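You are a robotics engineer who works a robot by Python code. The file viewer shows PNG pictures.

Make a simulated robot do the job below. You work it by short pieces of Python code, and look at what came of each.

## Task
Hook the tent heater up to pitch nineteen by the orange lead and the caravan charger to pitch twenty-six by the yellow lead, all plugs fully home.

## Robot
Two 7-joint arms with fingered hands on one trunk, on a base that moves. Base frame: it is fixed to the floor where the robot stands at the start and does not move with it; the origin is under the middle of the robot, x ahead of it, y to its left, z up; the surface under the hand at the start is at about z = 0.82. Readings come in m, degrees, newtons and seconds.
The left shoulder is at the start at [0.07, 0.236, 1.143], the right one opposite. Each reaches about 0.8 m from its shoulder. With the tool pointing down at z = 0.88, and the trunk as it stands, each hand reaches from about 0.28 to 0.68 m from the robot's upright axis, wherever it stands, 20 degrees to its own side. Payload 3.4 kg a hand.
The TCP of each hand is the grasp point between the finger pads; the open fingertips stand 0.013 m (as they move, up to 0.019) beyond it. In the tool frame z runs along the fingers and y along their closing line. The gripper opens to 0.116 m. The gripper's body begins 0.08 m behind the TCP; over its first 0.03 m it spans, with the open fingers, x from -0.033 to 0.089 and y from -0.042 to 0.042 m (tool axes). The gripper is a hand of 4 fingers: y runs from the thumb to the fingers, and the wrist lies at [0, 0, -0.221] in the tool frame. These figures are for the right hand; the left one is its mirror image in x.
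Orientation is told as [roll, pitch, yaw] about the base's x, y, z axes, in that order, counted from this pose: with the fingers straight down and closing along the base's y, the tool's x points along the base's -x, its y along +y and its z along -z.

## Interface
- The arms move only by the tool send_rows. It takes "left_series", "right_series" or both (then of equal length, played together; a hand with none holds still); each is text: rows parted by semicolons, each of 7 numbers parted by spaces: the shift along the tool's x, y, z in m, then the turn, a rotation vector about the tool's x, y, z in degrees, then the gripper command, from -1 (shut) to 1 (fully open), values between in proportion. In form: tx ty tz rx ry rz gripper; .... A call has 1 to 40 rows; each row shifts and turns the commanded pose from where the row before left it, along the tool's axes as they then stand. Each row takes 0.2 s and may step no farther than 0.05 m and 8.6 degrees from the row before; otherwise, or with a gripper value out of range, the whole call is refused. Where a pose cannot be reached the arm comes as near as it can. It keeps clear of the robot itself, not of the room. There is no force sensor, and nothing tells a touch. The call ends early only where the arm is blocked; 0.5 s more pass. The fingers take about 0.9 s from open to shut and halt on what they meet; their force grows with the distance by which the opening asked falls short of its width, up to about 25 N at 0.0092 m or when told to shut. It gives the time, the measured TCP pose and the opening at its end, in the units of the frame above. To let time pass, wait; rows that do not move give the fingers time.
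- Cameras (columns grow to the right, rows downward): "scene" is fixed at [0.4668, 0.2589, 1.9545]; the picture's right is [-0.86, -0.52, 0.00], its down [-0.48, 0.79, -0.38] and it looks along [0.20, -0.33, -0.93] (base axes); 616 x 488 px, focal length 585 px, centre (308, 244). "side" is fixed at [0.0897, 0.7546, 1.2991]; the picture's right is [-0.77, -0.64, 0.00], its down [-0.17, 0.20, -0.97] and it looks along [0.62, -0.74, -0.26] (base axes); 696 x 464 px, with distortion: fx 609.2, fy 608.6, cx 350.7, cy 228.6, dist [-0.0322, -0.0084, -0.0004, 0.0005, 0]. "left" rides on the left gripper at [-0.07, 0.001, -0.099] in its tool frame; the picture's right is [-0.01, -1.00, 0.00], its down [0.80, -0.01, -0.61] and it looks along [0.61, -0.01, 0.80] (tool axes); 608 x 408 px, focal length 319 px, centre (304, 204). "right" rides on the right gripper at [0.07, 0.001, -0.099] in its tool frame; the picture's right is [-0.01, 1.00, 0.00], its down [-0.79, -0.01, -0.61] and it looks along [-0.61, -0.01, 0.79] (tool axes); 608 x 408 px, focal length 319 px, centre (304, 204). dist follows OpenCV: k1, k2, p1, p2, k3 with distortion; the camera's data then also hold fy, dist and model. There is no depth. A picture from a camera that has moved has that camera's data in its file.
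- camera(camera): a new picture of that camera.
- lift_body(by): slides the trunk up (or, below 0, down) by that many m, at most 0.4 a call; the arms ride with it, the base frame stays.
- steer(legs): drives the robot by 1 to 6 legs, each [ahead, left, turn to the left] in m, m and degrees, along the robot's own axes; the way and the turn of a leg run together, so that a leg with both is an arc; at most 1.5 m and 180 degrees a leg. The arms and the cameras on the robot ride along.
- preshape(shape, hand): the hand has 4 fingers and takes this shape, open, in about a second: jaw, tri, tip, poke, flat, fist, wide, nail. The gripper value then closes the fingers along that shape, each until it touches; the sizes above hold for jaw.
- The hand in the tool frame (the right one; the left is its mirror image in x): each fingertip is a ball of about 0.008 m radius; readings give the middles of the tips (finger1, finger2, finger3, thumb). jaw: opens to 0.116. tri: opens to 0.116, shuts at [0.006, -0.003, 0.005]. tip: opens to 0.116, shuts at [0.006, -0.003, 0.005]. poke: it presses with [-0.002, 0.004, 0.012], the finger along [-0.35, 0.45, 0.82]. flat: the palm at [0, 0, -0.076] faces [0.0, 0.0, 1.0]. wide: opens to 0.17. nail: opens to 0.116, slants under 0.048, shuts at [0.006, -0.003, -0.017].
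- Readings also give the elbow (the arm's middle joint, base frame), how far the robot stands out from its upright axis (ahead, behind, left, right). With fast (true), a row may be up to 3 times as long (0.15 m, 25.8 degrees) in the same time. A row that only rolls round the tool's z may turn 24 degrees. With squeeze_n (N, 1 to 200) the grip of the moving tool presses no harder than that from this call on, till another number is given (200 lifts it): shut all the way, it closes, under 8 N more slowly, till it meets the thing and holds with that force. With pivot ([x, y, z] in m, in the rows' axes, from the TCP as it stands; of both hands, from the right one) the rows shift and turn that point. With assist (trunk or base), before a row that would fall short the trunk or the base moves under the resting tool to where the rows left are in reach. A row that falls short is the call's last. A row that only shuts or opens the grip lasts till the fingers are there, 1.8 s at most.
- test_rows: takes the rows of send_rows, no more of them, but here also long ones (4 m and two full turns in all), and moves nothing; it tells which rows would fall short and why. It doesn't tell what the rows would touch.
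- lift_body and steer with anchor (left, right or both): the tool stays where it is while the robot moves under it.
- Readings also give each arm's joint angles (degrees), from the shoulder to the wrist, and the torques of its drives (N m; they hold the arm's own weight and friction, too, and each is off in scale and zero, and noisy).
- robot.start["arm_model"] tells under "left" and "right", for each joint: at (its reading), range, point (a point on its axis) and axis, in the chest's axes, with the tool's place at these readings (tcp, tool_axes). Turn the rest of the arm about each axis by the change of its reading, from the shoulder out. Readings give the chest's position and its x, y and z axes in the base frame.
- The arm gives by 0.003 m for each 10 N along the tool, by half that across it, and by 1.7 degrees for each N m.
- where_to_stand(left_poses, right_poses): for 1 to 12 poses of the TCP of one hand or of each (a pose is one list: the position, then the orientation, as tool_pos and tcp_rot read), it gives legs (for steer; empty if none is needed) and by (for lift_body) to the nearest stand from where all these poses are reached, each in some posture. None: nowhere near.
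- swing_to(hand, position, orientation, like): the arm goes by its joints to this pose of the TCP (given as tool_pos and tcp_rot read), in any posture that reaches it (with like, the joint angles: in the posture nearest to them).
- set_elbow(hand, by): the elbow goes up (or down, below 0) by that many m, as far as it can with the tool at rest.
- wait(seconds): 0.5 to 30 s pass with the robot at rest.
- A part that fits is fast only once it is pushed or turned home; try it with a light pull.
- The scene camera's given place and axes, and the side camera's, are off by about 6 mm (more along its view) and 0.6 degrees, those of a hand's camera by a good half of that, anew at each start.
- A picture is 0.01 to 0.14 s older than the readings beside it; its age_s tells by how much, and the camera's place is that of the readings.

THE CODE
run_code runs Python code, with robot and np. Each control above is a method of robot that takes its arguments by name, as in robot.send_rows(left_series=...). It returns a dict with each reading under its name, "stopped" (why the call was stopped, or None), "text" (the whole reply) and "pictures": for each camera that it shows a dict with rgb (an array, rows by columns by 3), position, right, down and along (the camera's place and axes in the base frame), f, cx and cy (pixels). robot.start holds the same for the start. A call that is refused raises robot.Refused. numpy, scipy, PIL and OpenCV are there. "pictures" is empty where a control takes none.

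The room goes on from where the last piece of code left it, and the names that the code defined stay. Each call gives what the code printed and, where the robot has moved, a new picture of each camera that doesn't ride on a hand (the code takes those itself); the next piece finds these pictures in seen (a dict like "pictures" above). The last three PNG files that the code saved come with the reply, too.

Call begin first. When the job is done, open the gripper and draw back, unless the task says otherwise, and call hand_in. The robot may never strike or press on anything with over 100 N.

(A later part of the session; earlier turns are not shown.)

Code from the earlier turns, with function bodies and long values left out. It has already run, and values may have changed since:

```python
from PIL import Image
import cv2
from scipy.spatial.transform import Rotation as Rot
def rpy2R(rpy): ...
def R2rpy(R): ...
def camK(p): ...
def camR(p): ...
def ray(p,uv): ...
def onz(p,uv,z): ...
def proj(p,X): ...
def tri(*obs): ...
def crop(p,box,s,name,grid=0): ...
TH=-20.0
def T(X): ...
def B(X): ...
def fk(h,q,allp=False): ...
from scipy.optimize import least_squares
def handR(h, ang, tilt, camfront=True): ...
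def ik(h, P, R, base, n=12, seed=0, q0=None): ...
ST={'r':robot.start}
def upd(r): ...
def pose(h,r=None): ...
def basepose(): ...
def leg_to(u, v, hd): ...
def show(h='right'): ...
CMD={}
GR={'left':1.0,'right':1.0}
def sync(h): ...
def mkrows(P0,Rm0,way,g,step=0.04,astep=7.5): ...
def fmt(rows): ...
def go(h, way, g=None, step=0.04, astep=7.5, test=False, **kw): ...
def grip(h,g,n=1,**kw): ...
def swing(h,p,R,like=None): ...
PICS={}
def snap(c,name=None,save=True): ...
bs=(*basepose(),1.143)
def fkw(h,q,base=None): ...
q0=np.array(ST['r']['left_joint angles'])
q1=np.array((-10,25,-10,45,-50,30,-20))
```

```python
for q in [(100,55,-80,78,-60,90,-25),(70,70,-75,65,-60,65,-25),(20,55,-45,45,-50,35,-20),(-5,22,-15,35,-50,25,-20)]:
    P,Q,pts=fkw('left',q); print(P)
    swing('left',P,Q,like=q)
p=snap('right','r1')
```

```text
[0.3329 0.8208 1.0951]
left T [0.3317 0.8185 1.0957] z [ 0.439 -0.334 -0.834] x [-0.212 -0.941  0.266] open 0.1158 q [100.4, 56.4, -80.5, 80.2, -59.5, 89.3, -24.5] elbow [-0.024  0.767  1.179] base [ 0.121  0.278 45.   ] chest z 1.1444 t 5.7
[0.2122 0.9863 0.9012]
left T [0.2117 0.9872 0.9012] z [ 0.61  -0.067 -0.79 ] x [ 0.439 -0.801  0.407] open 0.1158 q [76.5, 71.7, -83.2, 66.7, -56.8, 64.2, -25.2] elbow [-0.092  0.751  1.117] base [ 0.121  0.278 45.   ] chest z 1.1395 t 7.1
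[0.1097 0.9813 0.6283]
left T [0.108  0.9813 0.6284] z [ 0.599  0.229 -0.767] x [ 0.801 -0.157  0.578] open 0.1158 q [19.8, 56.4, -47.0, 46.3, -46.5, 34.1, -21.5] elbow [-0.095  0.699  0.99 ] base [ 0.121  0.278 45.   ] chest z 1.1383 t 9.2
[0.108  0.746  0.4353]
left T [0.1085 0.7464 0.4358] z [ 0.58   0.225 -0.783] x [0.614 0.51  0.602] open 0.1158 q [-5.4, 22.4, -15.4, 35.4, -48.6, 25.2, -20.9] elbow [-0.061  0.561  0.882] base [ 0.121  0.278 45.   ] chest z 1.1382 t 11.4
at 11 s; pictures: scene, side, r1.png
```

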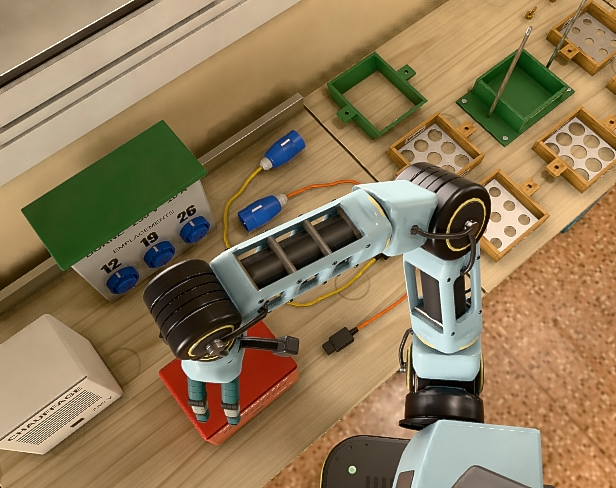

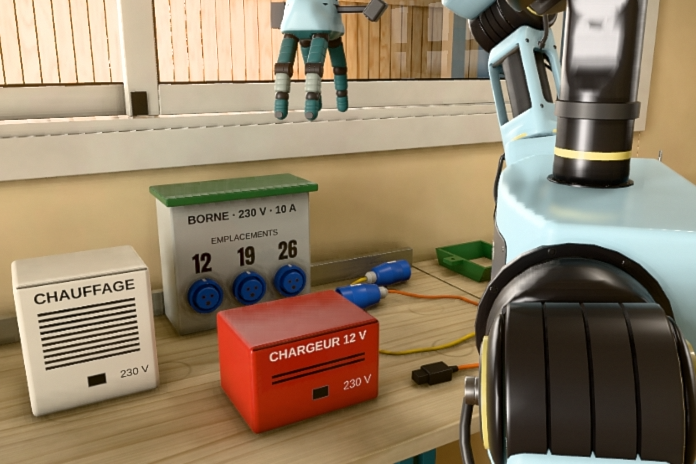

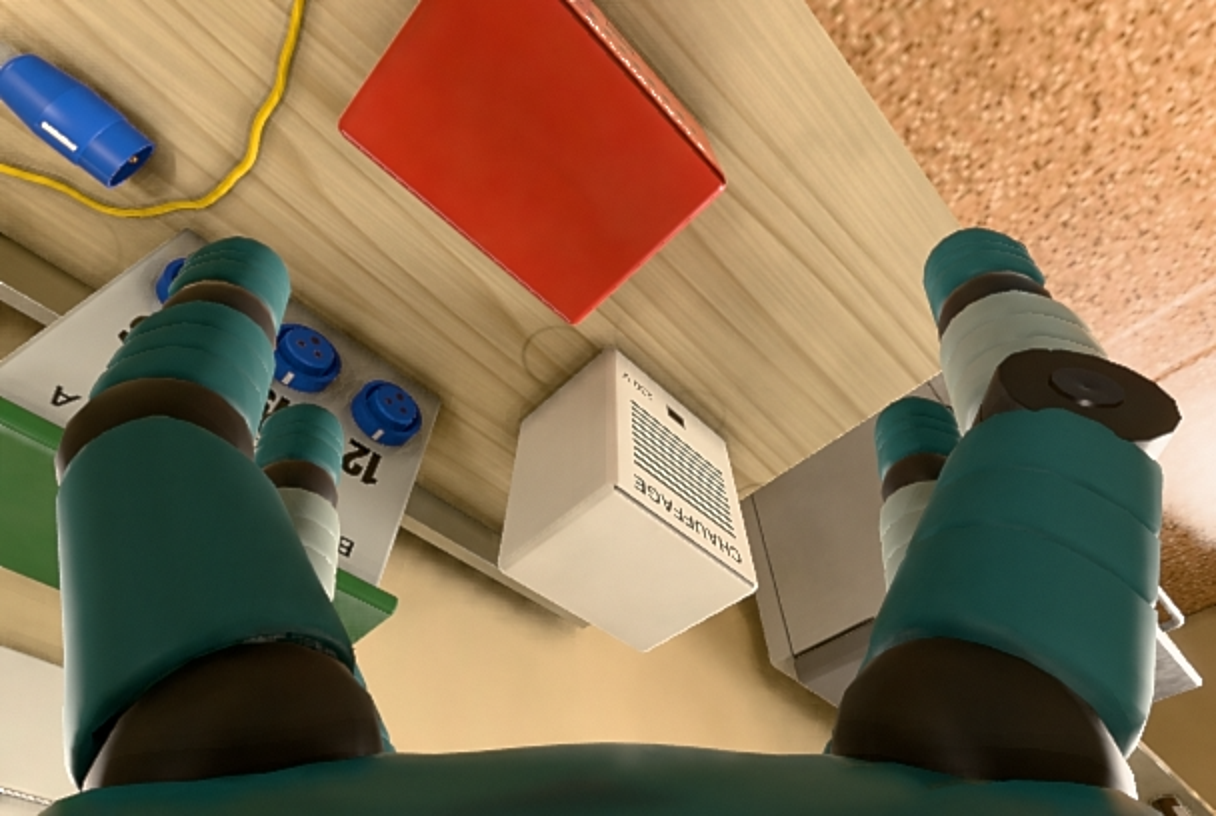

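```python
sync('right');show()
bs=(*basepose(),1.138)
for p,a,t in [([.70,.33,1.05],10,10),([.76,.32,.95],0,20),([.76,.30,.95],20,20)]:
    print(ik('right',B(p),handR('right',a,t,False),bs,n=6)[:3])
print(go('right',[([.68,.33,1.10],handR('right',15,10,False))],test=True))
p=PICS['r1']
for uv in [(600,340),(590,305),(470,187),(372,249)]: print(uv,T(onz(p,uv,.82)),T(onz(p,uv,.5)))
```

```text
right T [0.5162 0.3941 1.2555] z [-0.001  0.001 -1.   ] x [-0.707 -0.707  0.   ] open 0.1159 q [-9.0, 147.1, 45.7, 90.7, -30.3, 105.2, 129.2] elbow [0.473 0.111 1.371] base [ 0.121  0.278 45.   ] chest z 1.1382 t 11.4
[(28.0, array([-17., 119.,  26., 107., 109., -83., -27.]), array([0.55, 0.04, 1.27])), (21.0, array([-13., 125.,  18., 107., -66.,  78., 151.]), array([0.53, 0.05, 1.29])), (21.0, array([-13., 125.,  18., 107., -66.,  78., 151.]), array([0.53, 0.05, 1.29]))]
[(26.0, array([ 83.,  78., -79., 108.,  71., -89., -15.]), array([0.58, 0.03, 1.13])), (5.0, array([ 49., -18.,  39., 108., 131., 110.,  78.]), array([0.44, 0.36, 0.98])), (3.0, array([-28., 119.,  18., 108., -90.,  65., 169.]), array([0.56, 0.05, 1.25]))]
[(32.0, array([ 59.,  86., -54., 112.,  74., -82., -40.]), array([ 0.56, -0.  ,  1.13])), (31.0, array([  67.,   86.,  -63.,  112., -105.,   82.,  141.]), array([ 0.56, -0.  ,  1.13])), (31.0, array([  45.,   85.,  -40.,  112., -107.,   84.,  140.]), array([0.56, 0.  , 1.12]))]
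every row is in reach
right fingertips at the last pose, as now bent (base frame): [[0.739, 0.143, 1.093], [0.776, 0.14, 1.099], [0.764, 0.008, 1.099], [0.727, 0.012, 1.093]]
(600, 340) [0.4942 1.6572 0.82  ] [0.5106 2.4446 0.5   ]
(590, 305) [0.4555 1.439  0.82  ] [0.4487 2.0956 0.5   ]
(470, 187) [0.4927 0.8371 0.82  ] [0.5081 1.1328 0.5   ]
(372, 249) [0.7414 0.8354 0.82  ] [0.9061 1.1301 0.5   ]
at 11 s; pictures: scene, side
```

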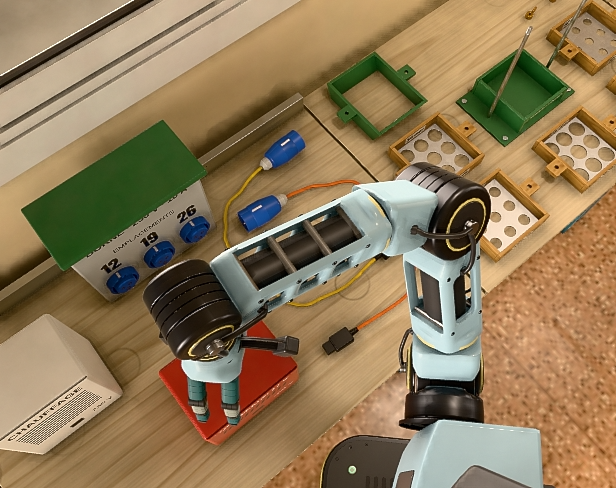

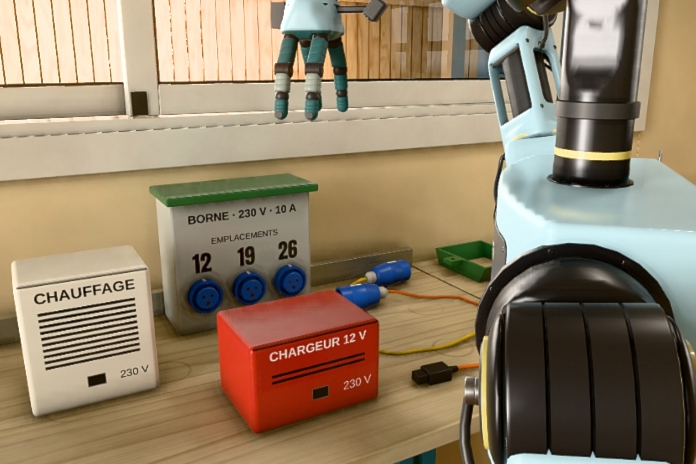

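```python
def snapr(name,flip=False,save=True):
    p=snap('right',name,save=False)
    if save:
        im=Image.fromarray(p['rgb']).resize((1216,816),Image.BICUBIC)
        im.save(name+'.png')
    return p
go('right',[([.68,.33,1.10],handR('right',15,10,False))]);show();snapr('r2')
go('right',[([.75,.32,.97],handR('right',10,20,False))]);show();snapr('r3')
```

```text
err mm [ 2.6 -3.5 -0.2] deg [ 0.03 -0.1  -0.1 ]
right T [0.6826 0.3265 1.0998] z [ 0.169  0.045 -0.985] x [-0.951 -0.253 -0.175] open 0.1159 q [-7.3, 122.8, 22.8, 107.7, -63.4, 86.6, 147.4] elbow [0.527 0.035 1.292] base [ 0.121  0.278 45.   ] chest z 1.1392 t 13.6
err mm [ 1.1 -0.8  1.9] deg [0.08 0.11 0.13]
right T [0.7511 0.3192 0.9719] z [ 0.335  0.061 -0.94 ] x [-0.926 -0.165 -0.34 ] open 0.1159 q [-16.3, 117.6, 10.1, 112.5, -86.9, 64.4, 157.6] elbow [0.551 0.039 1.259] base [ 0.121  0.278 45.   ] chest z 1.1392 t 15.1
at 15 s; pictures: scene, side, r2.png, r3.png
```

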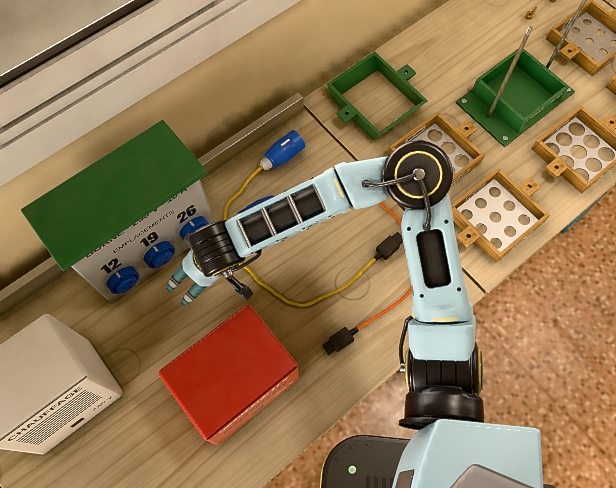

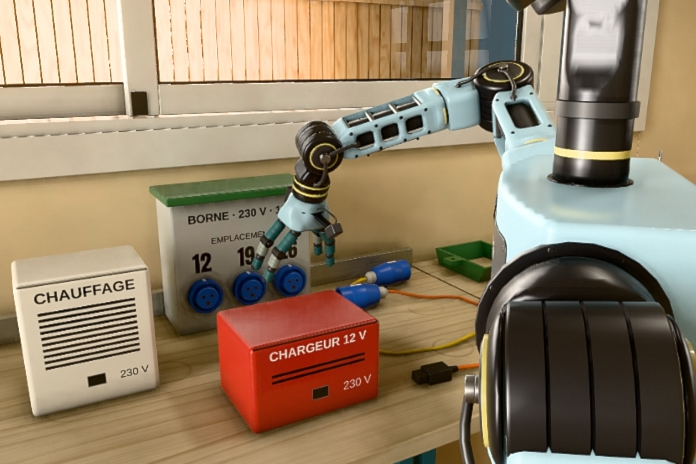

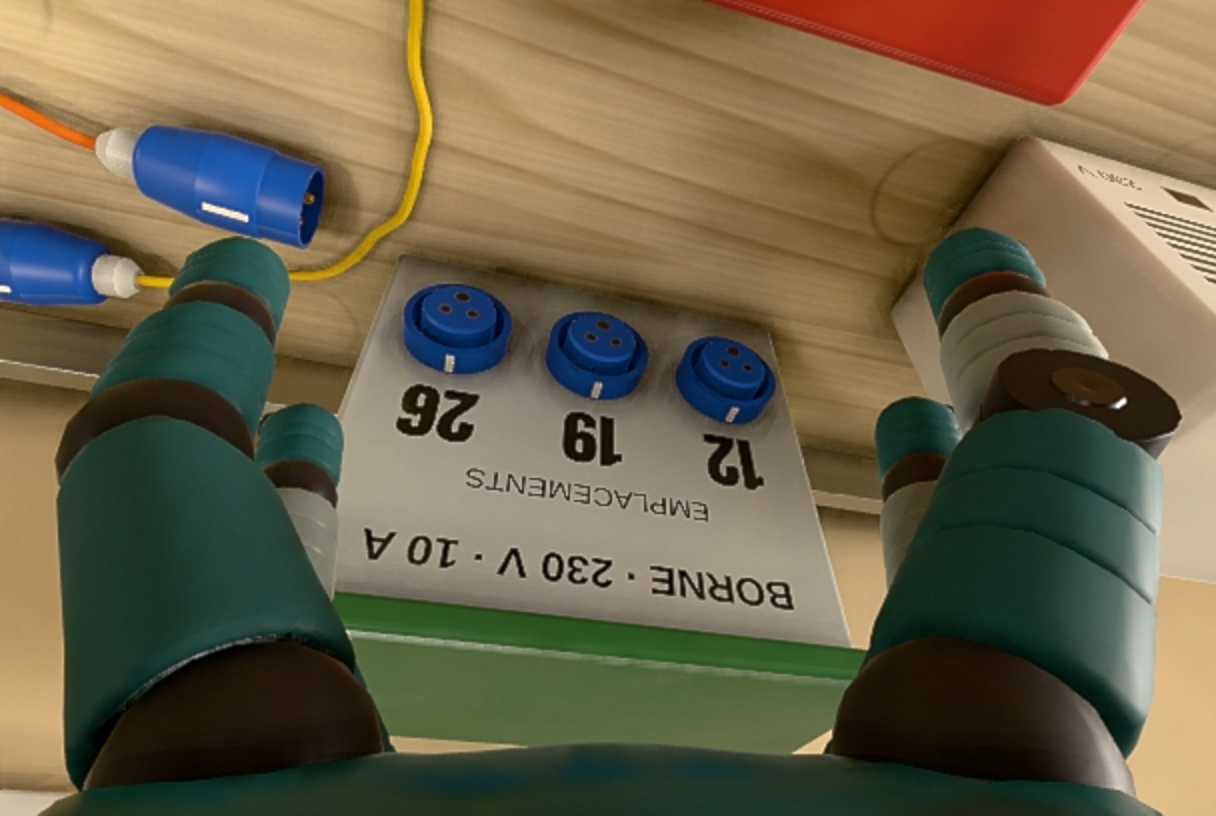

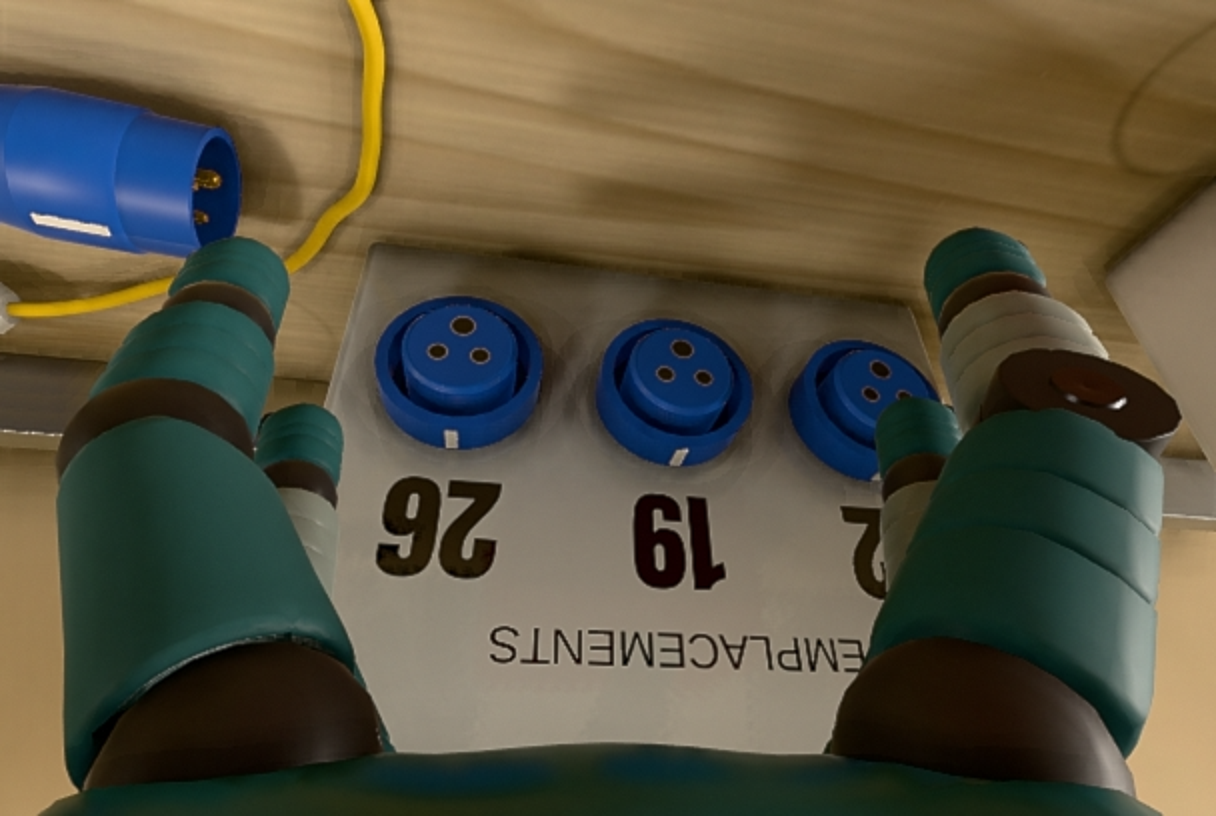

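```python
def roll(R,a): return R@Rot.from_euler('z',a,degrees=True).as_matrix()
Rb=handR('right',10,30,False)
go('right',[([.78,.34,.94],handR('right',10,25,False))]);show();snapr('r4')
print(T(roll(Rb,45)[:,0]))
go('right',[([.77,.33,.97],roll(Rb,-45))],test=True)
print(go('right',[([.77,.33,.97],roll(Rb,-45))],test=True))
```

```text
err mm [-0.1 -2.   1.1] deg [ 0.11 -0.08 -0.06]
right T [0.7799 0.338  0.9411] z [ 0.418  0.075 -0.906] x [-0.892 -0.156 -0.424] open 0.1159 q [-27.3, 122.0, 13.0, 109.1, -93.7, 55.5, 163.9] elbow [0.564 0.067 1.26 ] base [ 0.121  0.278 45.   ] chest z 1.1392 t 16.0
[-0.7259  0.59   -0.3536]
every row is in reach
right fingertips at the last pose, as now bent (base frame): [[0.793, 0.086, 0.936], [0.82, 0.109, 0.95], [0.883, 0.003, 0.997], [0.856, -0.02, 0.983]]
at 16 s; pictures: scene, side, r4.png
```

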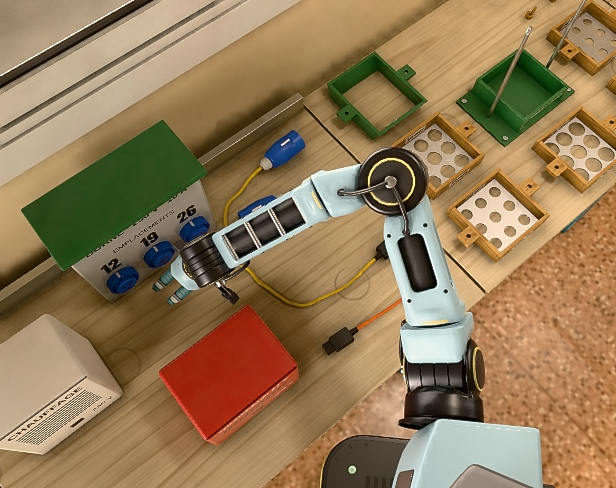

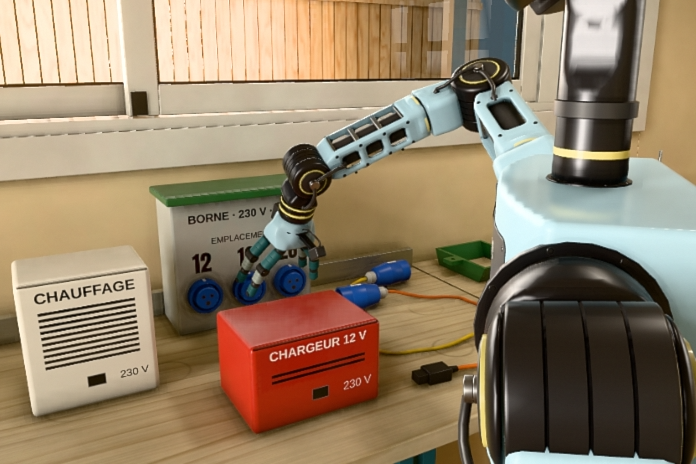

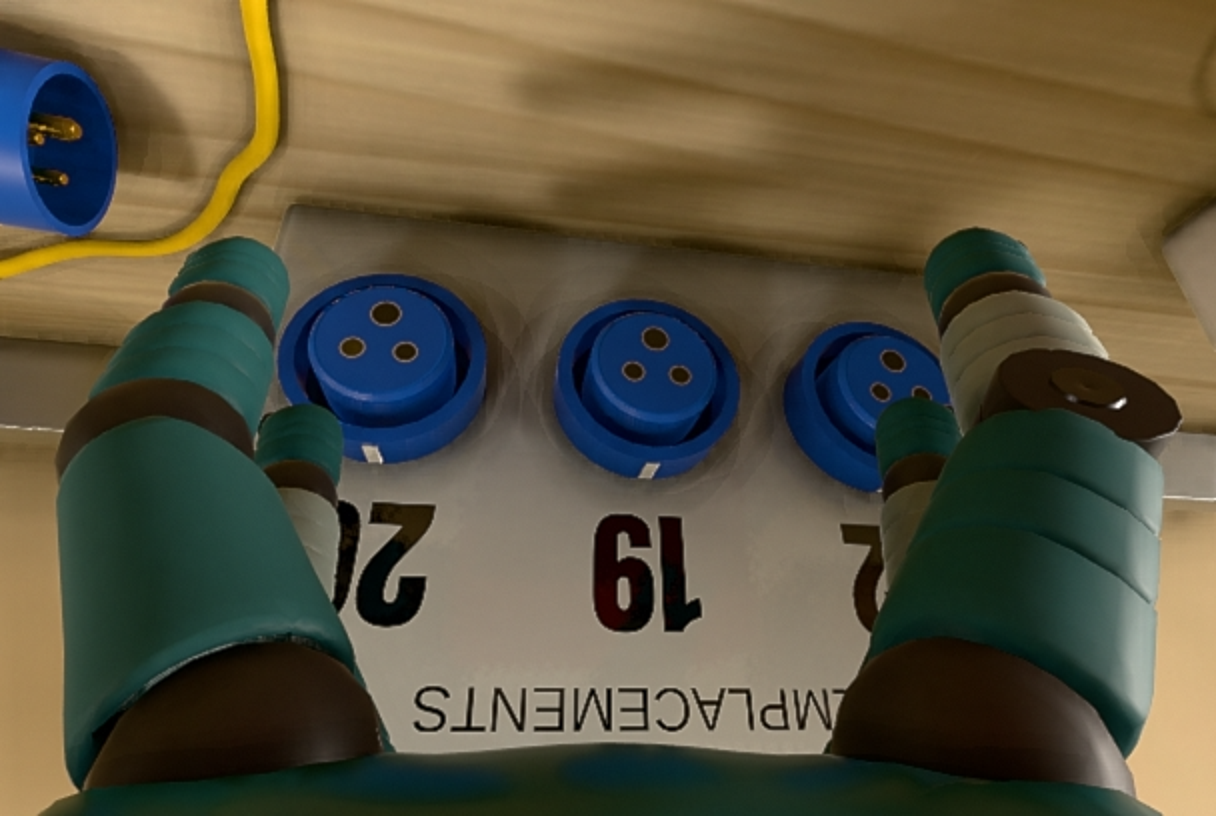

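```python
Rb=handR('right',0,35,False)
go('right',[([.755,.33,.97],roll(Rb,-45))]);show();snapr('r5')
go('right',[([.755,.30,.97],roll(Rb,-90))]);show();snapr('r6')
go('right',[([.765,.30,.96],roll(Rb,-135))]);show();snapr('r7',save=False)
go('right',[([.78,.34,.95],handR('right',0,45))]);show();snapr('r8')
```

```text
err mm [-1.  -1.3  1.4] deg [-0.11 -0.09 -0.14]
right T [0.754  0.3287 0.9714] z [ 0.575 -0.003 -0.818] x [-0.58  -0.706 -0.405] open 0.1159 q [-18.9, 128.0, 7.4, 121.3, -104.7, 59.7, 144.5] elbow [0.549 0.067 1.291] base [ 0.121  0.278 45.   ] chest z 1.1392 t 17.6
err mm [-0.5 -1.5  1. ] deg [ 0.1 -0.1 -0.2]
right T [0.7545 0.2985 0.971 ] z [ 0.575 -0.001 -0.818] x [-0.003 -1.    -0.002] open 0.1159 q [-9.7, 129.1, -3.4, 124.9, -105.1, 55.5, 98.4] elbow [0.531 0.05  1.301] base [ 0.121  0.278 45.   ] chest z 1.1392 t 19.3
err mm [-0.6 -2.3 -0.4] deg [-0.12 -0.28  0.04]
right T [0.7644 0.2977 0.9596] z [ 0.578 -0.001 -0.816] x [ 0.578 -0.706  0.41 ] open 0.1159 q [-12.8, 131.3, -4.2, 123.0, -105.9, 51.7, 54.6] elbow [0.534 0.063 1.308] base [ 0.121  0.278 45.   ] chest z 1.1393 t 21.1
err mm [ 0.4 -2.5  2.5] deg [-0.07 -0.1  -0.27]
right T [0.7804 0.3375 0.9525] z [ 0.708 -0.004 -0.706] x [ 0.706 -0.002  0.708] open 0.1159 q [-28.6, 132.1, 8.5, 120.9, -121.7, 58.8, 25.4] elbow [0.562 0.099 1.289] base [ 0.121  0.278 45.   ] chest z 1.1394 t 23.0
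at 23 s; pictures: scene, side, r5.png, r6.png, r8.png
```

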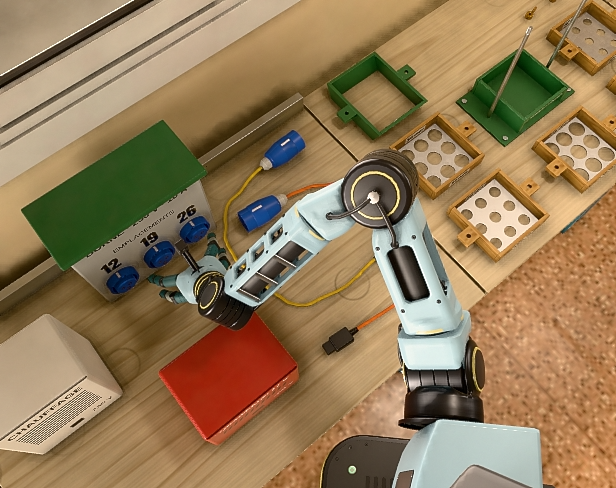

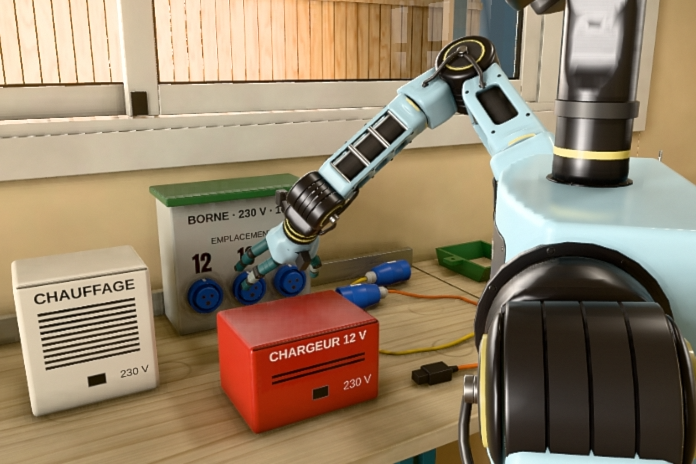

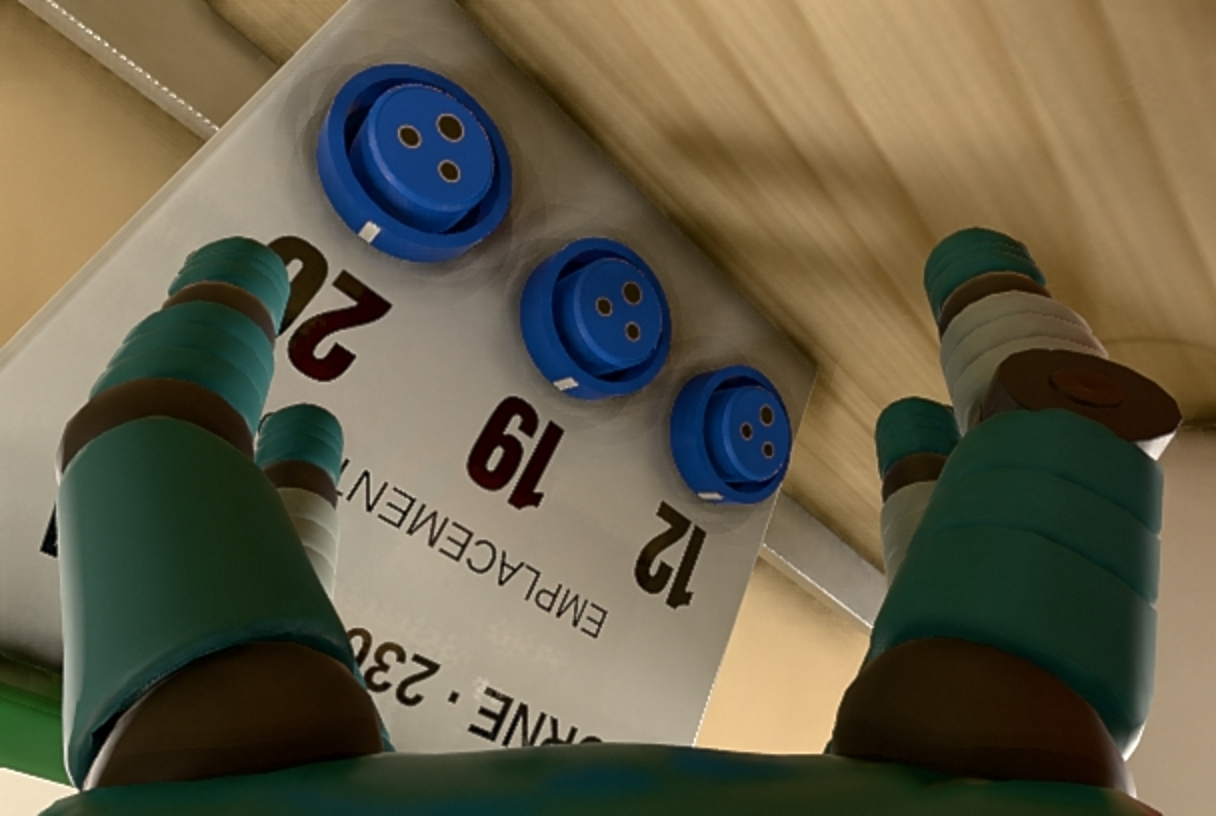

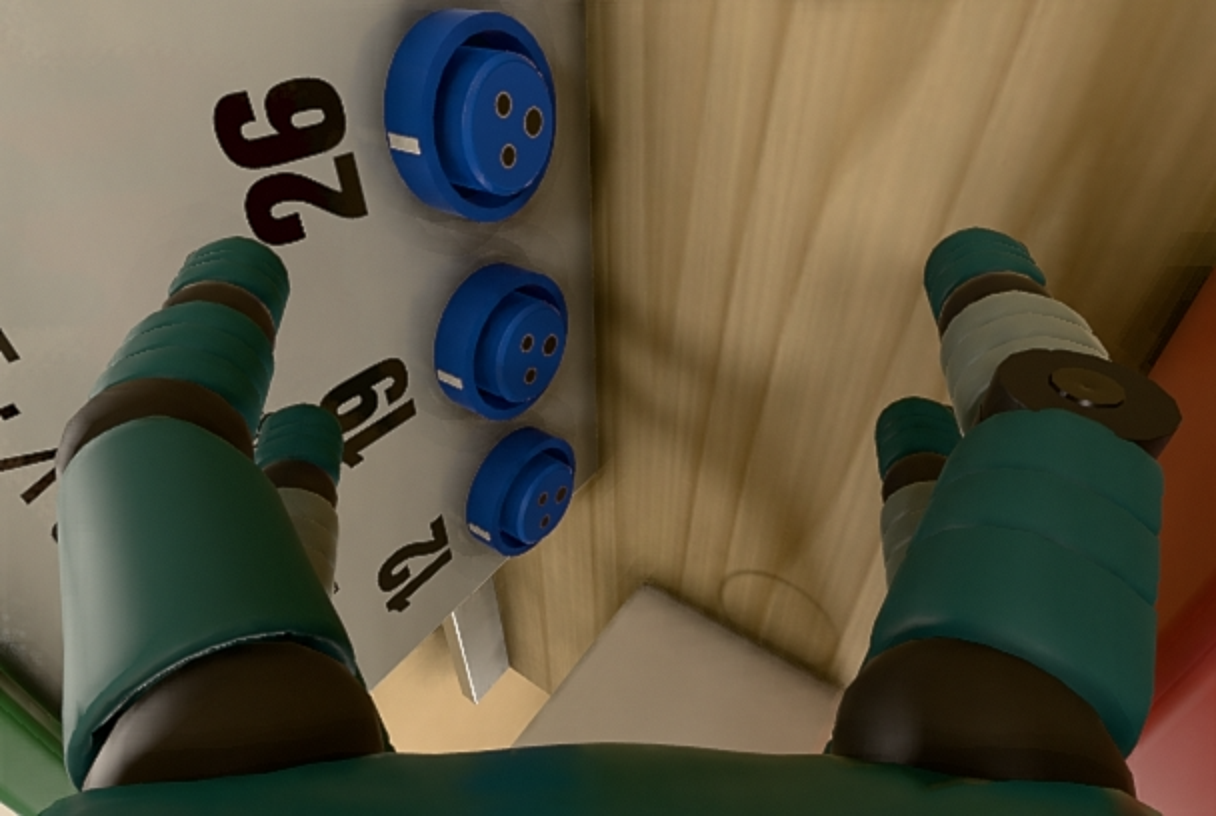

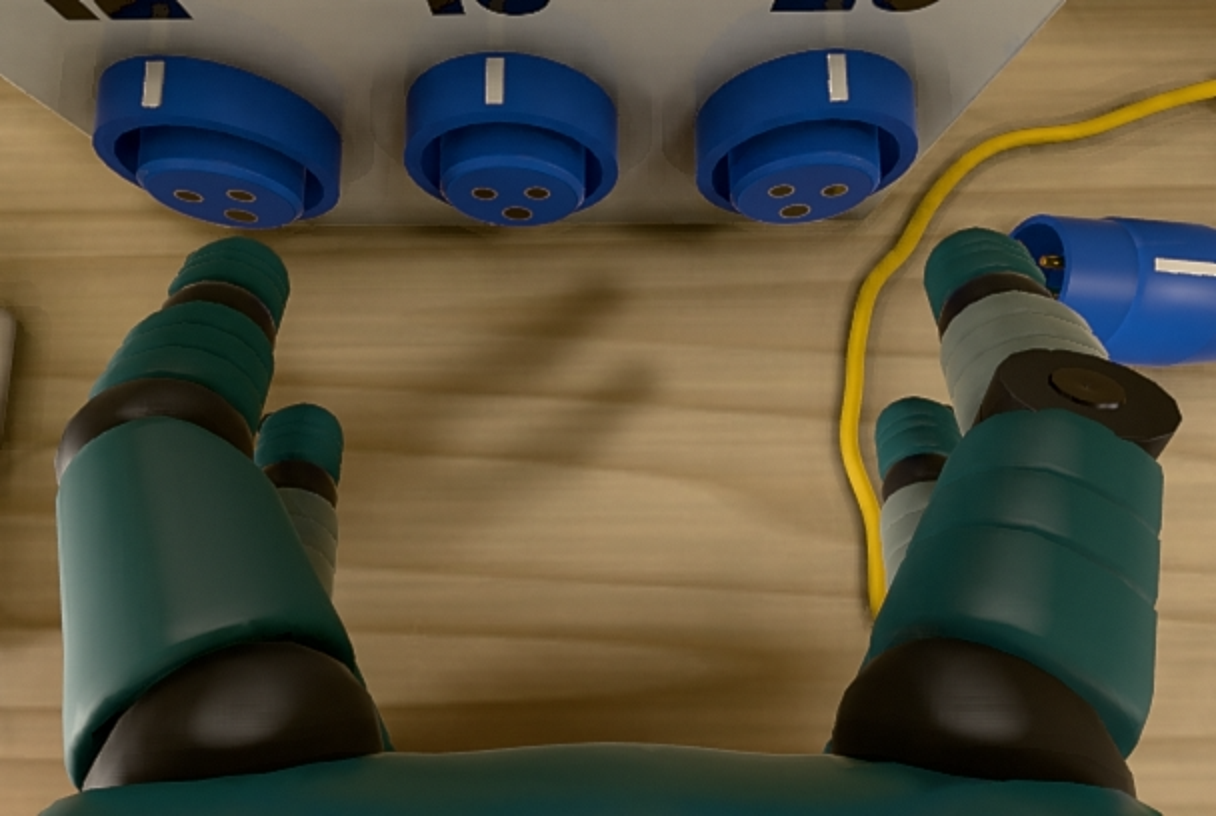

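```python
# holes: per socket (big, left(+v), right(-v)); coords in 2x pictures
obs2={
'r2':{'26':[(462,297),(473,314),(446,309)],'19':[(603,324),(615,341),(589,337)],'12':[(733,350),(748,367),(724,362)]},
'r3':{'26':[(463,326),(480,355),(437,351)],'19':[(681,348),(704,378),(665,374)],'12':[(880,369),None,(871,395)]},
'r4':{'26':[(386,314),(405,351),(351,347)],'19':[(654,338),(680,375),(633,371)],'12':[(892,361),None,(880,392)]},
'r5':{'26':[(451,127),(450,171),(409,136)],'19':[(632,293),(632,331),(603,306)],'12':[(767,414),(768,449),(747,430)]},
'r6':{'26':[(533,121),(508,156),(503,104)],'19':[(550,344),(530,376),(527,343)],'12':[(561,494),(545,521),(543,498)]},
'r8':{'26':[(794,211),(781,190),(835,190)],'19':[(517,213),(484,193),(537,193)],'12':[(240,216),(187,196),(240,196)]}}
def holec(p,uv,rad):
    a=p['rgb'].astype(float); bl=(a[...,2]-a[...,0])/(a.sum(2)+30)
    u,v=uv
    for it in range(3):
        yy,xx=np.mgrid[int(v)-12:int(v)+13,int(u)-12:int(u)+13]
        d=np.hypot(xx-u,yy-v); w=bl[yy,xx]
        bg=np.median(w[(d>rad)&(d<rad+1.5)]); fg=np.percentile(w[d<rad],10)
        m=np.clip(((bg-w)/(bg-fg)-.25)/.5,0,1)*(d<=rad)
        u,v=(m*xx).sum()/m.sum(),(m*yy).sum()/m.sum()
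    return np.array([u,v])
OBS=[]
for k,o in obs2.items():
    for s,l in o.items():
        for i,uv in enumerate(l):
            if uv is None: continue
            uv0=np.array(uv)/2-.25
            rad={'r2':5,'r3':8,'r4':9.5,'r5':9,'r6':8,'r8':8}[k]*(1 if i==0 else .85)*(0.75 if (s=='12' and k in('r5','r6')) else 1)
            c=holec(PICS[k],uv0,rad)
            if np.abs(c-uv0).max()>0.8: print(k,s,i,c-uv0)
            OBS.append((k,s+'_%d'%i,c))
for k in PICS:
    p=PICS[k];P,R=p['pose']; print(k,R.T@(p['position']-P),R.T@p['along'],R.T@p['right'])
```

```text
r2 19 2 [ 0.8358 -0.1244]
r2 12 0 [ 0.5083 -0.8927]
r6 19 0 [1.4614 0.796 ]
r6 12 0 [2.8674 0.815 ]
r8 26 0 [0.4445 2.7923]
r8 19 0 [-0.1151  2.6016]
r8 12 0 [-0.1359  3.5588]
r1 [ 0.0705 -0.0005 -0.0982] [-0.6061 -0.0093  0.7953] [-0.0112  0.9999  0.0031]
r2 [ 0.0701 -0.0017 -0.0969] [-0.6038 -0.0081  0.7971] [-0.0098  1.      0.0027]
r3 [ 0.0712 -0.0013 -0.0978] [-0.6072 -0.0049  0.7945] [-0.0084  1.     -0.0003]
r4 [ 0.0715  0.0001 -0.0992] [-0.6059 -0.0055  0.7955] [-0.0081  1.      0.0009]
r5 [ 0.0708 -0.0013 -0.0965] [-0.6071 -0.0036  0.7946] [-0.0087  0.9999 -0.0021]
r6 [ 0.0708  0.0017 -0.0972] [-0.6056 -0.0064  0.7959] [-0.0099  0.9999  0.0006]
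r7 [ 0.0711  0.0013 -0.0986] [-0.6065 -0.0065  0.7951] [-0.0099  0.9999  0.0006]
r8 [ 0.0675  0.0011 -0.0966] [-0.6063 -0.0059  0.7952] [-0.0086  1.      0.0009]
at 23 s; pictures: none, as the robot has not moved
```

```python
cmds={'r2':([.68,.33,1.10],handR('right',15,10,False)),'r3':([.75,.32,.97],handR('right',10,20,False)),'r4':([.78,.34,.94],handR('right',10,25,False)),'r5':([.755,.33,.97],roll(Rb,-45)),'r6':([.755,.30,.97],roll(Rb,-90)),'r7':([.765,.30,.96],roll(Rb,-135)),'r8':([.78,.34,.95],handR('right',0,45))}
Cm=np.array([.0703,.0005,-.0985])
Rm=Rot.from_matrix([PICS[k]['pose'][1].T@camR(PICS[k]) for k in cmds]).mean().as_matrix()
for k,(pp,R) in cmds.items():
    p=PICS[k]; Rt=camR(p)@Rm.T; Pt=p['position']-Rt@Cm
    print(k,((T(Pt)-pp)*1000).round(1),T(np.degrees(Rot.from_matrix(Rt@R.T).as_rotvec())).round(2),'reading',((T(p['pose'][0])-pp)*1000).round(1))
OBS=[]
for k,o in obs2.items():
    for s,l in o.items():
        for i,uv in enumerate(l):
            if uv is None: continue
            uv0=np.array(uv)/2-.25
            rad={'r2':5,'r3':8,'r4':9.5,'r5':9,'r6':8,'r8':8}[k]*(1 if i==0 else .85)*(0.75 if (s=='12' and k in('r5','r6')) else 1)
            c=holec(PICS[k],uv0,rad)
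            if np.abs(c-uv0).max()>0.8: c=uv0
            OBS.append((k,s+'_%d'%i,c))
names=sorted({o[1] for o in OBS})
def ba(mode,off=0.0):
    X0=np.array([tri(*[(PICS[k],c) for k,n,c in OBS if n==nm])[0] for nm in names])
    def cam(k,x):
        p=PICS[k]
        if mode=='cam': C,Rc=p['position'],camR(p)
        elif mode=='read': P,R=p['pose']; C,Rc=P+R@Cm,R@Rm
        else: P,R=cmds[k]; C,Rc=B(P)+R@Cm,R@Rm
        return C+Rc@x[:3],Rc@Rot.from_rotvec(x[3:6]).as_matrix()
    def f(x):
        X=x[6:].reshape(-1,3); res=[]
        cs={k:cam(k,x) for k in obs2}
        for k,n,c in OBS:
            C,Rc=cs[k]; y=(X[names.index(n)]-C)@Rc
            res+=list(318.9*y[:2]/y[2]+np.array([304,204])-off-c)
        return np.r_[res,x[:3]/.004*.3,x[3:6]/.006*.3]
    s=least_squares(f,np.r_[np.zeros(6),X0.ravel()]); return s
for mode in ['cam','read','cmd']:
    s=ba(mode,.5); print(mode,np.sqrt((s.fun[:-6]**2).mean()),s.x[:3]*1000,np.degrees(s.x[3:6])); print(T(s.x[6:].reshape(-1,3).reshape(3,3,3).mean(1)))
```

```text
r2 [ 3.5 -5.8 -2. ] [-0.13  0.03 -0.17] reading [ 2.6 -3.5 -0.2]
r3 [ 0.9 -2.6  1.1] [0.12 0.04 0.18] reading [ 1.1 -0.8  1.9]
r4 [-1.4 -2.5  1.2] [ 0.06 -0.08 -0.02] reading [-0.1 -2.   1.1]
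r5 [ 0.7 -2.7  0.3] [ 0.   -0.04 -0.04] reading [-1.  -1.3  1.4]
r6 [-0.6 -2.1 -0.8] [ 0.1  -0.1  -0.26] reading [-0.5 -1.5  1. ]
r7 [-0.7 -3.4 -0.3] [-0.07 -0.27  0.02] reading [-0.6 -2.3 -0.4]
r8 [-0.2 -3.1 -0.8] [-0.07 -0.08 -0.23] reading [ 0.4 -2.5  2.5]
cam 0.5392327555585777 [-1.7371 -0.257  -4.3738] [-0.4391  0.5276 -0.0743]
[[0.8439 0.4502 0.894 ]
 [0.8446 0.3646 0.8934]
 [0.8445 0.2783 0.8935]]
read 0.4165958492756967 [ 0.167   1.666  -0.7879] [-0.0111  0.0177 -0.2404]
[[0.8446 0.4504 0.8946]
 [0.8443 0.3651 0.8951]
 [0.844  0.2803 0.8955]]
cmd 0.49737427608302104 [ 3.0855  0.118  -7.6492] [-0.6257 -0.6529  0.3815]
[[0.8459 0.4553 0.8944]
 [0.8453 0.3678 0.8934]
 [0.8445 0.2801 0.8927]]
at 23 s; pictures: none, as the robot has not moved
```

```python
Cm0=Cm.copy(); Rm0=Rm.copy()
def avgpose(p):
    P,R=p['pose']; Rt=camR(p)@Rm0.T; Pt=p['position']-Rt@Cm0
    return (P+Pt)/2,Rot.from_matrix([R,Rt]).mean().as_matrix()
views=list(obs2)
def ba2():
    X0=np.array([tri(*[(PICS[k],c) for k,n,c in OBS if n==nm])[0] for nm in names])
    nv=len(views)
    def cams(x):
        o={}
        for i,k in enumerate(views):
            P,R=avgpose(PICS[k]); d=x[6+6*i:12+6*i]
            P=P+d[:3]; R=Rot.from_rotvec(d[3:]).as_matrix()@R
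            o[k]=(P+R@(Cm0+x[:3]),R@Rm0@Rot.from_rotvec(x[3:6]).as_matrix())
        return o
    def f(x):
        X=x[6+6*nv:].reshape(-1,3); res=[]; cs=cams(x)
        for k,n,c in OBS:
            C,Rc=cs[k]; y=(X[names.index(n)]-C)@Rc
            res+=list((318.9*y[:2]/y[2]+np.array([303.5,203.5])-c)/.25)
        d=x[6:6+6*nv].reshape(-1,6)
        return np.r_[res,x[:3]/.0025,x[3:6]/.005,(d[:,:3]/.0006).ravel(),(d[:,3:]/.0012).ravel()]
    s=least_squares(f,np.r_[np.zeros(6+6*nv),X0.ravel()]); cov=np.linalg.inv(s.jac.T@s.jac)
    return s,cams(s.x),s.x[6+6*nv:].reshape(-1,3),np.sqrt(np.diag(cov))
s,CS,XH,sd_=ba2()
print('rms',np.sqrt((s.fun[:2*len(OBS)]**2).mean())*.25,'mount',s.x[:3]*1000,np.degrees(s.x[3:6]),'sd',sd_[:3]*1000,np.degrees(sd_[3:6]),sd_[-3:]*1000)
print(dict(zip(names,T(XH).round(4).tolist())))
CmF=Cm0+s.x[:3]; RmF=Rm0@Rot.from_rotvec(s.x[3:6]).as_matrix()
def mkcam(rgb,C,Rc): return dict(rgb=rgb,position=C,right=Rc[:,0],down=Rc[:,1],along=Rc[:,2],f=318.9,cx=303.5,cy=203.5)
def cal(p):
    P,R=avgpose(p); c=mkcam(p['rgb'],P+R@CmF,R@RmF); c['tool']=(P,R); return c
CC={k:mkcam(PICS[k]['rgb'],*CS[k]) for k in views}
def circle(c,ax,r,n=60):
    ax=np.array(ax,float);ax/=np.linalg.norm(ax); e1=np.cross(ax,[0,0,1.]) if abs(ax[2])<.9 else np.cross(ax,[1.,0,0]); e1/=np.linalg.norm(e1); e2=np.cross(ax,e1)
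    t=np.linspace(0,2*np.pi,n); return c+r*(np.outer(np.cos(t),e1)+np.outer(np.sin(t),e2))
def overlay(p,curves,box=None,s=3,name='o.png',gain=1.0,dots=True,ret=False):
    box=box or (0,0,p['rgb'].shape[1],p['rgb'].shape[0])
    im=Image.fromarray(p['rgb']).crop(box); a=np.array(im.resize((im.width*s,im.height*s),Image.BICUBIC))
    if gain!=1: a=(255*(a/255.)**(1/gain)).astype(np.uint8)
    cols=[(255,255,0),(255,0,0),(0,255,0),(255,0,255),(0,255,255),(255,255,255)]
    for i,c in enumerate(curves):
        uv=np.atleast_2d((proj(p,c)-np.array(box[:2])+.5)*s-.5)
        if dots:
            for q in uv: cv2.circle(a,(int(round(q[0])),int(round(q[1]))),1,cols[i%6],-1)
        else: cv2.polylines(a,[np.round(uv).astype(np.int32)],False,cols[i%6],1,cv2.LINE_AA)
    if ret: return a
    Image.fromarray(a).save(name)
U=B([1,0,0]);V=B([0,1,0]);Z=np.array([0,0,1.])
c19=XH[3:6].mean(0)
cv_=[circle(c19,U,.017),circle(c19+.010*U,U,.024),circle(c19+.010*U,U,.030),circle(c19+.028*U,U,.030)]
ims=[]
for k in ['r4','r6','r8']:
    u,v=proj(CC[k],c19+.01*U).astype(int); ims.append(overlay(CC[k],cv_,(u-65,v-65,u+65,v+65),4,gain=1.5,ret=True))
Image.fromarray(np.hstack(ims)).save('o.png')
```

```text
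rms 0.10544005978467397 mount [-0.0382 -0.195  -1.3317] [-0.1022  0.1022  0.0354] sd [0.7863 0.5079 1.7276] [0.1526 0.1307 0.2355] [1.0961 0.5677 1.5036]
{'12_0': [0.8443, 0.4493, 0.8856], '12_1': [0.8445, 0.457, 0.8986], '12_2': [0.8446, 0.4419, 0.8985], '19_0': [0.8443, 0.3645, 0.8853], '19_1': [0.8443, 0.3721, 0.8985], '19_2': [0.8442, 0.3569, 0.8985], '26_0': [0.8438, 0.2795, 0.8855], '26_1': [0.8439, 0.2871, 0.8986], '26_2': [0.8438, 0.2719, 0.8986]}
at 23 s; pictures: o.png
```

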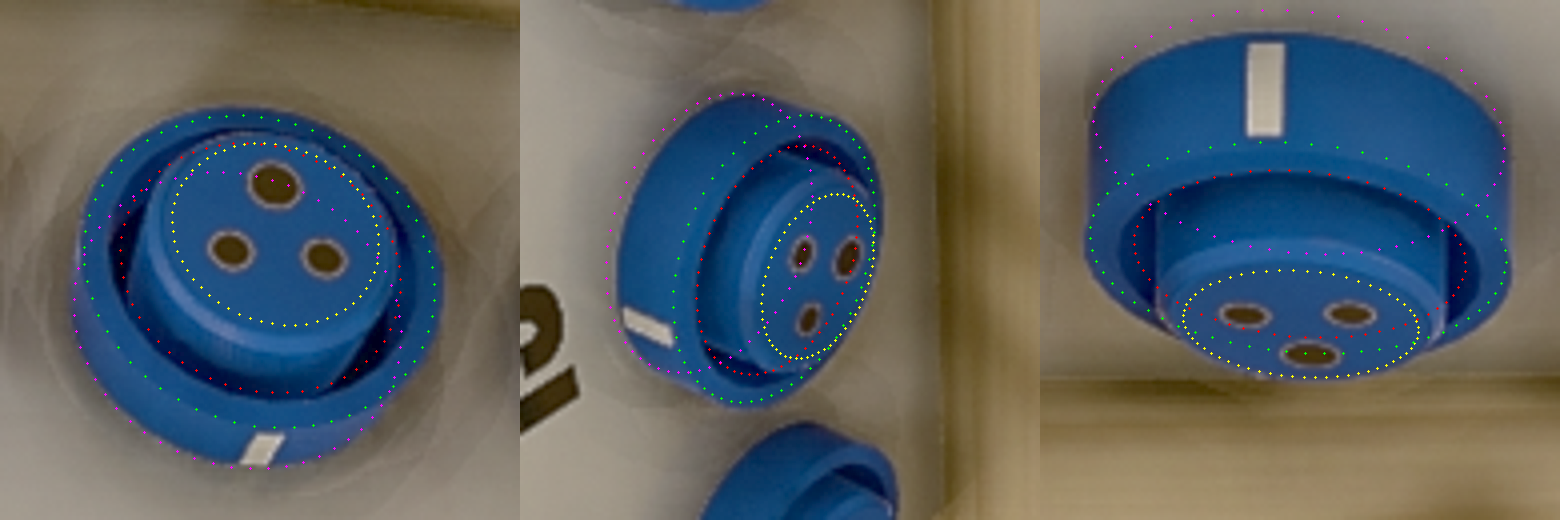

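```python
S19=XH[3:6].mean(0); S26=XH[6:9].mean(0)
way=[([.745,.30,.98],handR('right',10,35)),([.76,.16,.98],handR('right',60,35)),([.815,.14,.95],handR('right',92,35))]
print(go('right',way,test=True))
go('right',way);show();snapr('r9')
```

```text
every row is in reach
right fingertips at the last pose, as now bent (base frame): [[0.881, -0.152, 0.958], [0.871, -0.181, 0.936], [0.746, -0.14, 0.936], [0.755, -0.111, 0.958]]
err mm [-1.4 -1.4  0.3] deg [0.2  0.09 0.06]
right T [0.8136 0.1386 0.9503] z [-0.022  0.576 -0.817] x [-0.029  0.817  0.576] open 0.1159 q [61.7, 101.2, -70.0, 71.8, -47.5, 77.0, -171.7] elbow [ 0.516 -0.046  1.162] base [ 0.121  0.278 45.   ] chest z 1.1396 t 27.0
at 27 s; pictures: scene, side, r9.png
```

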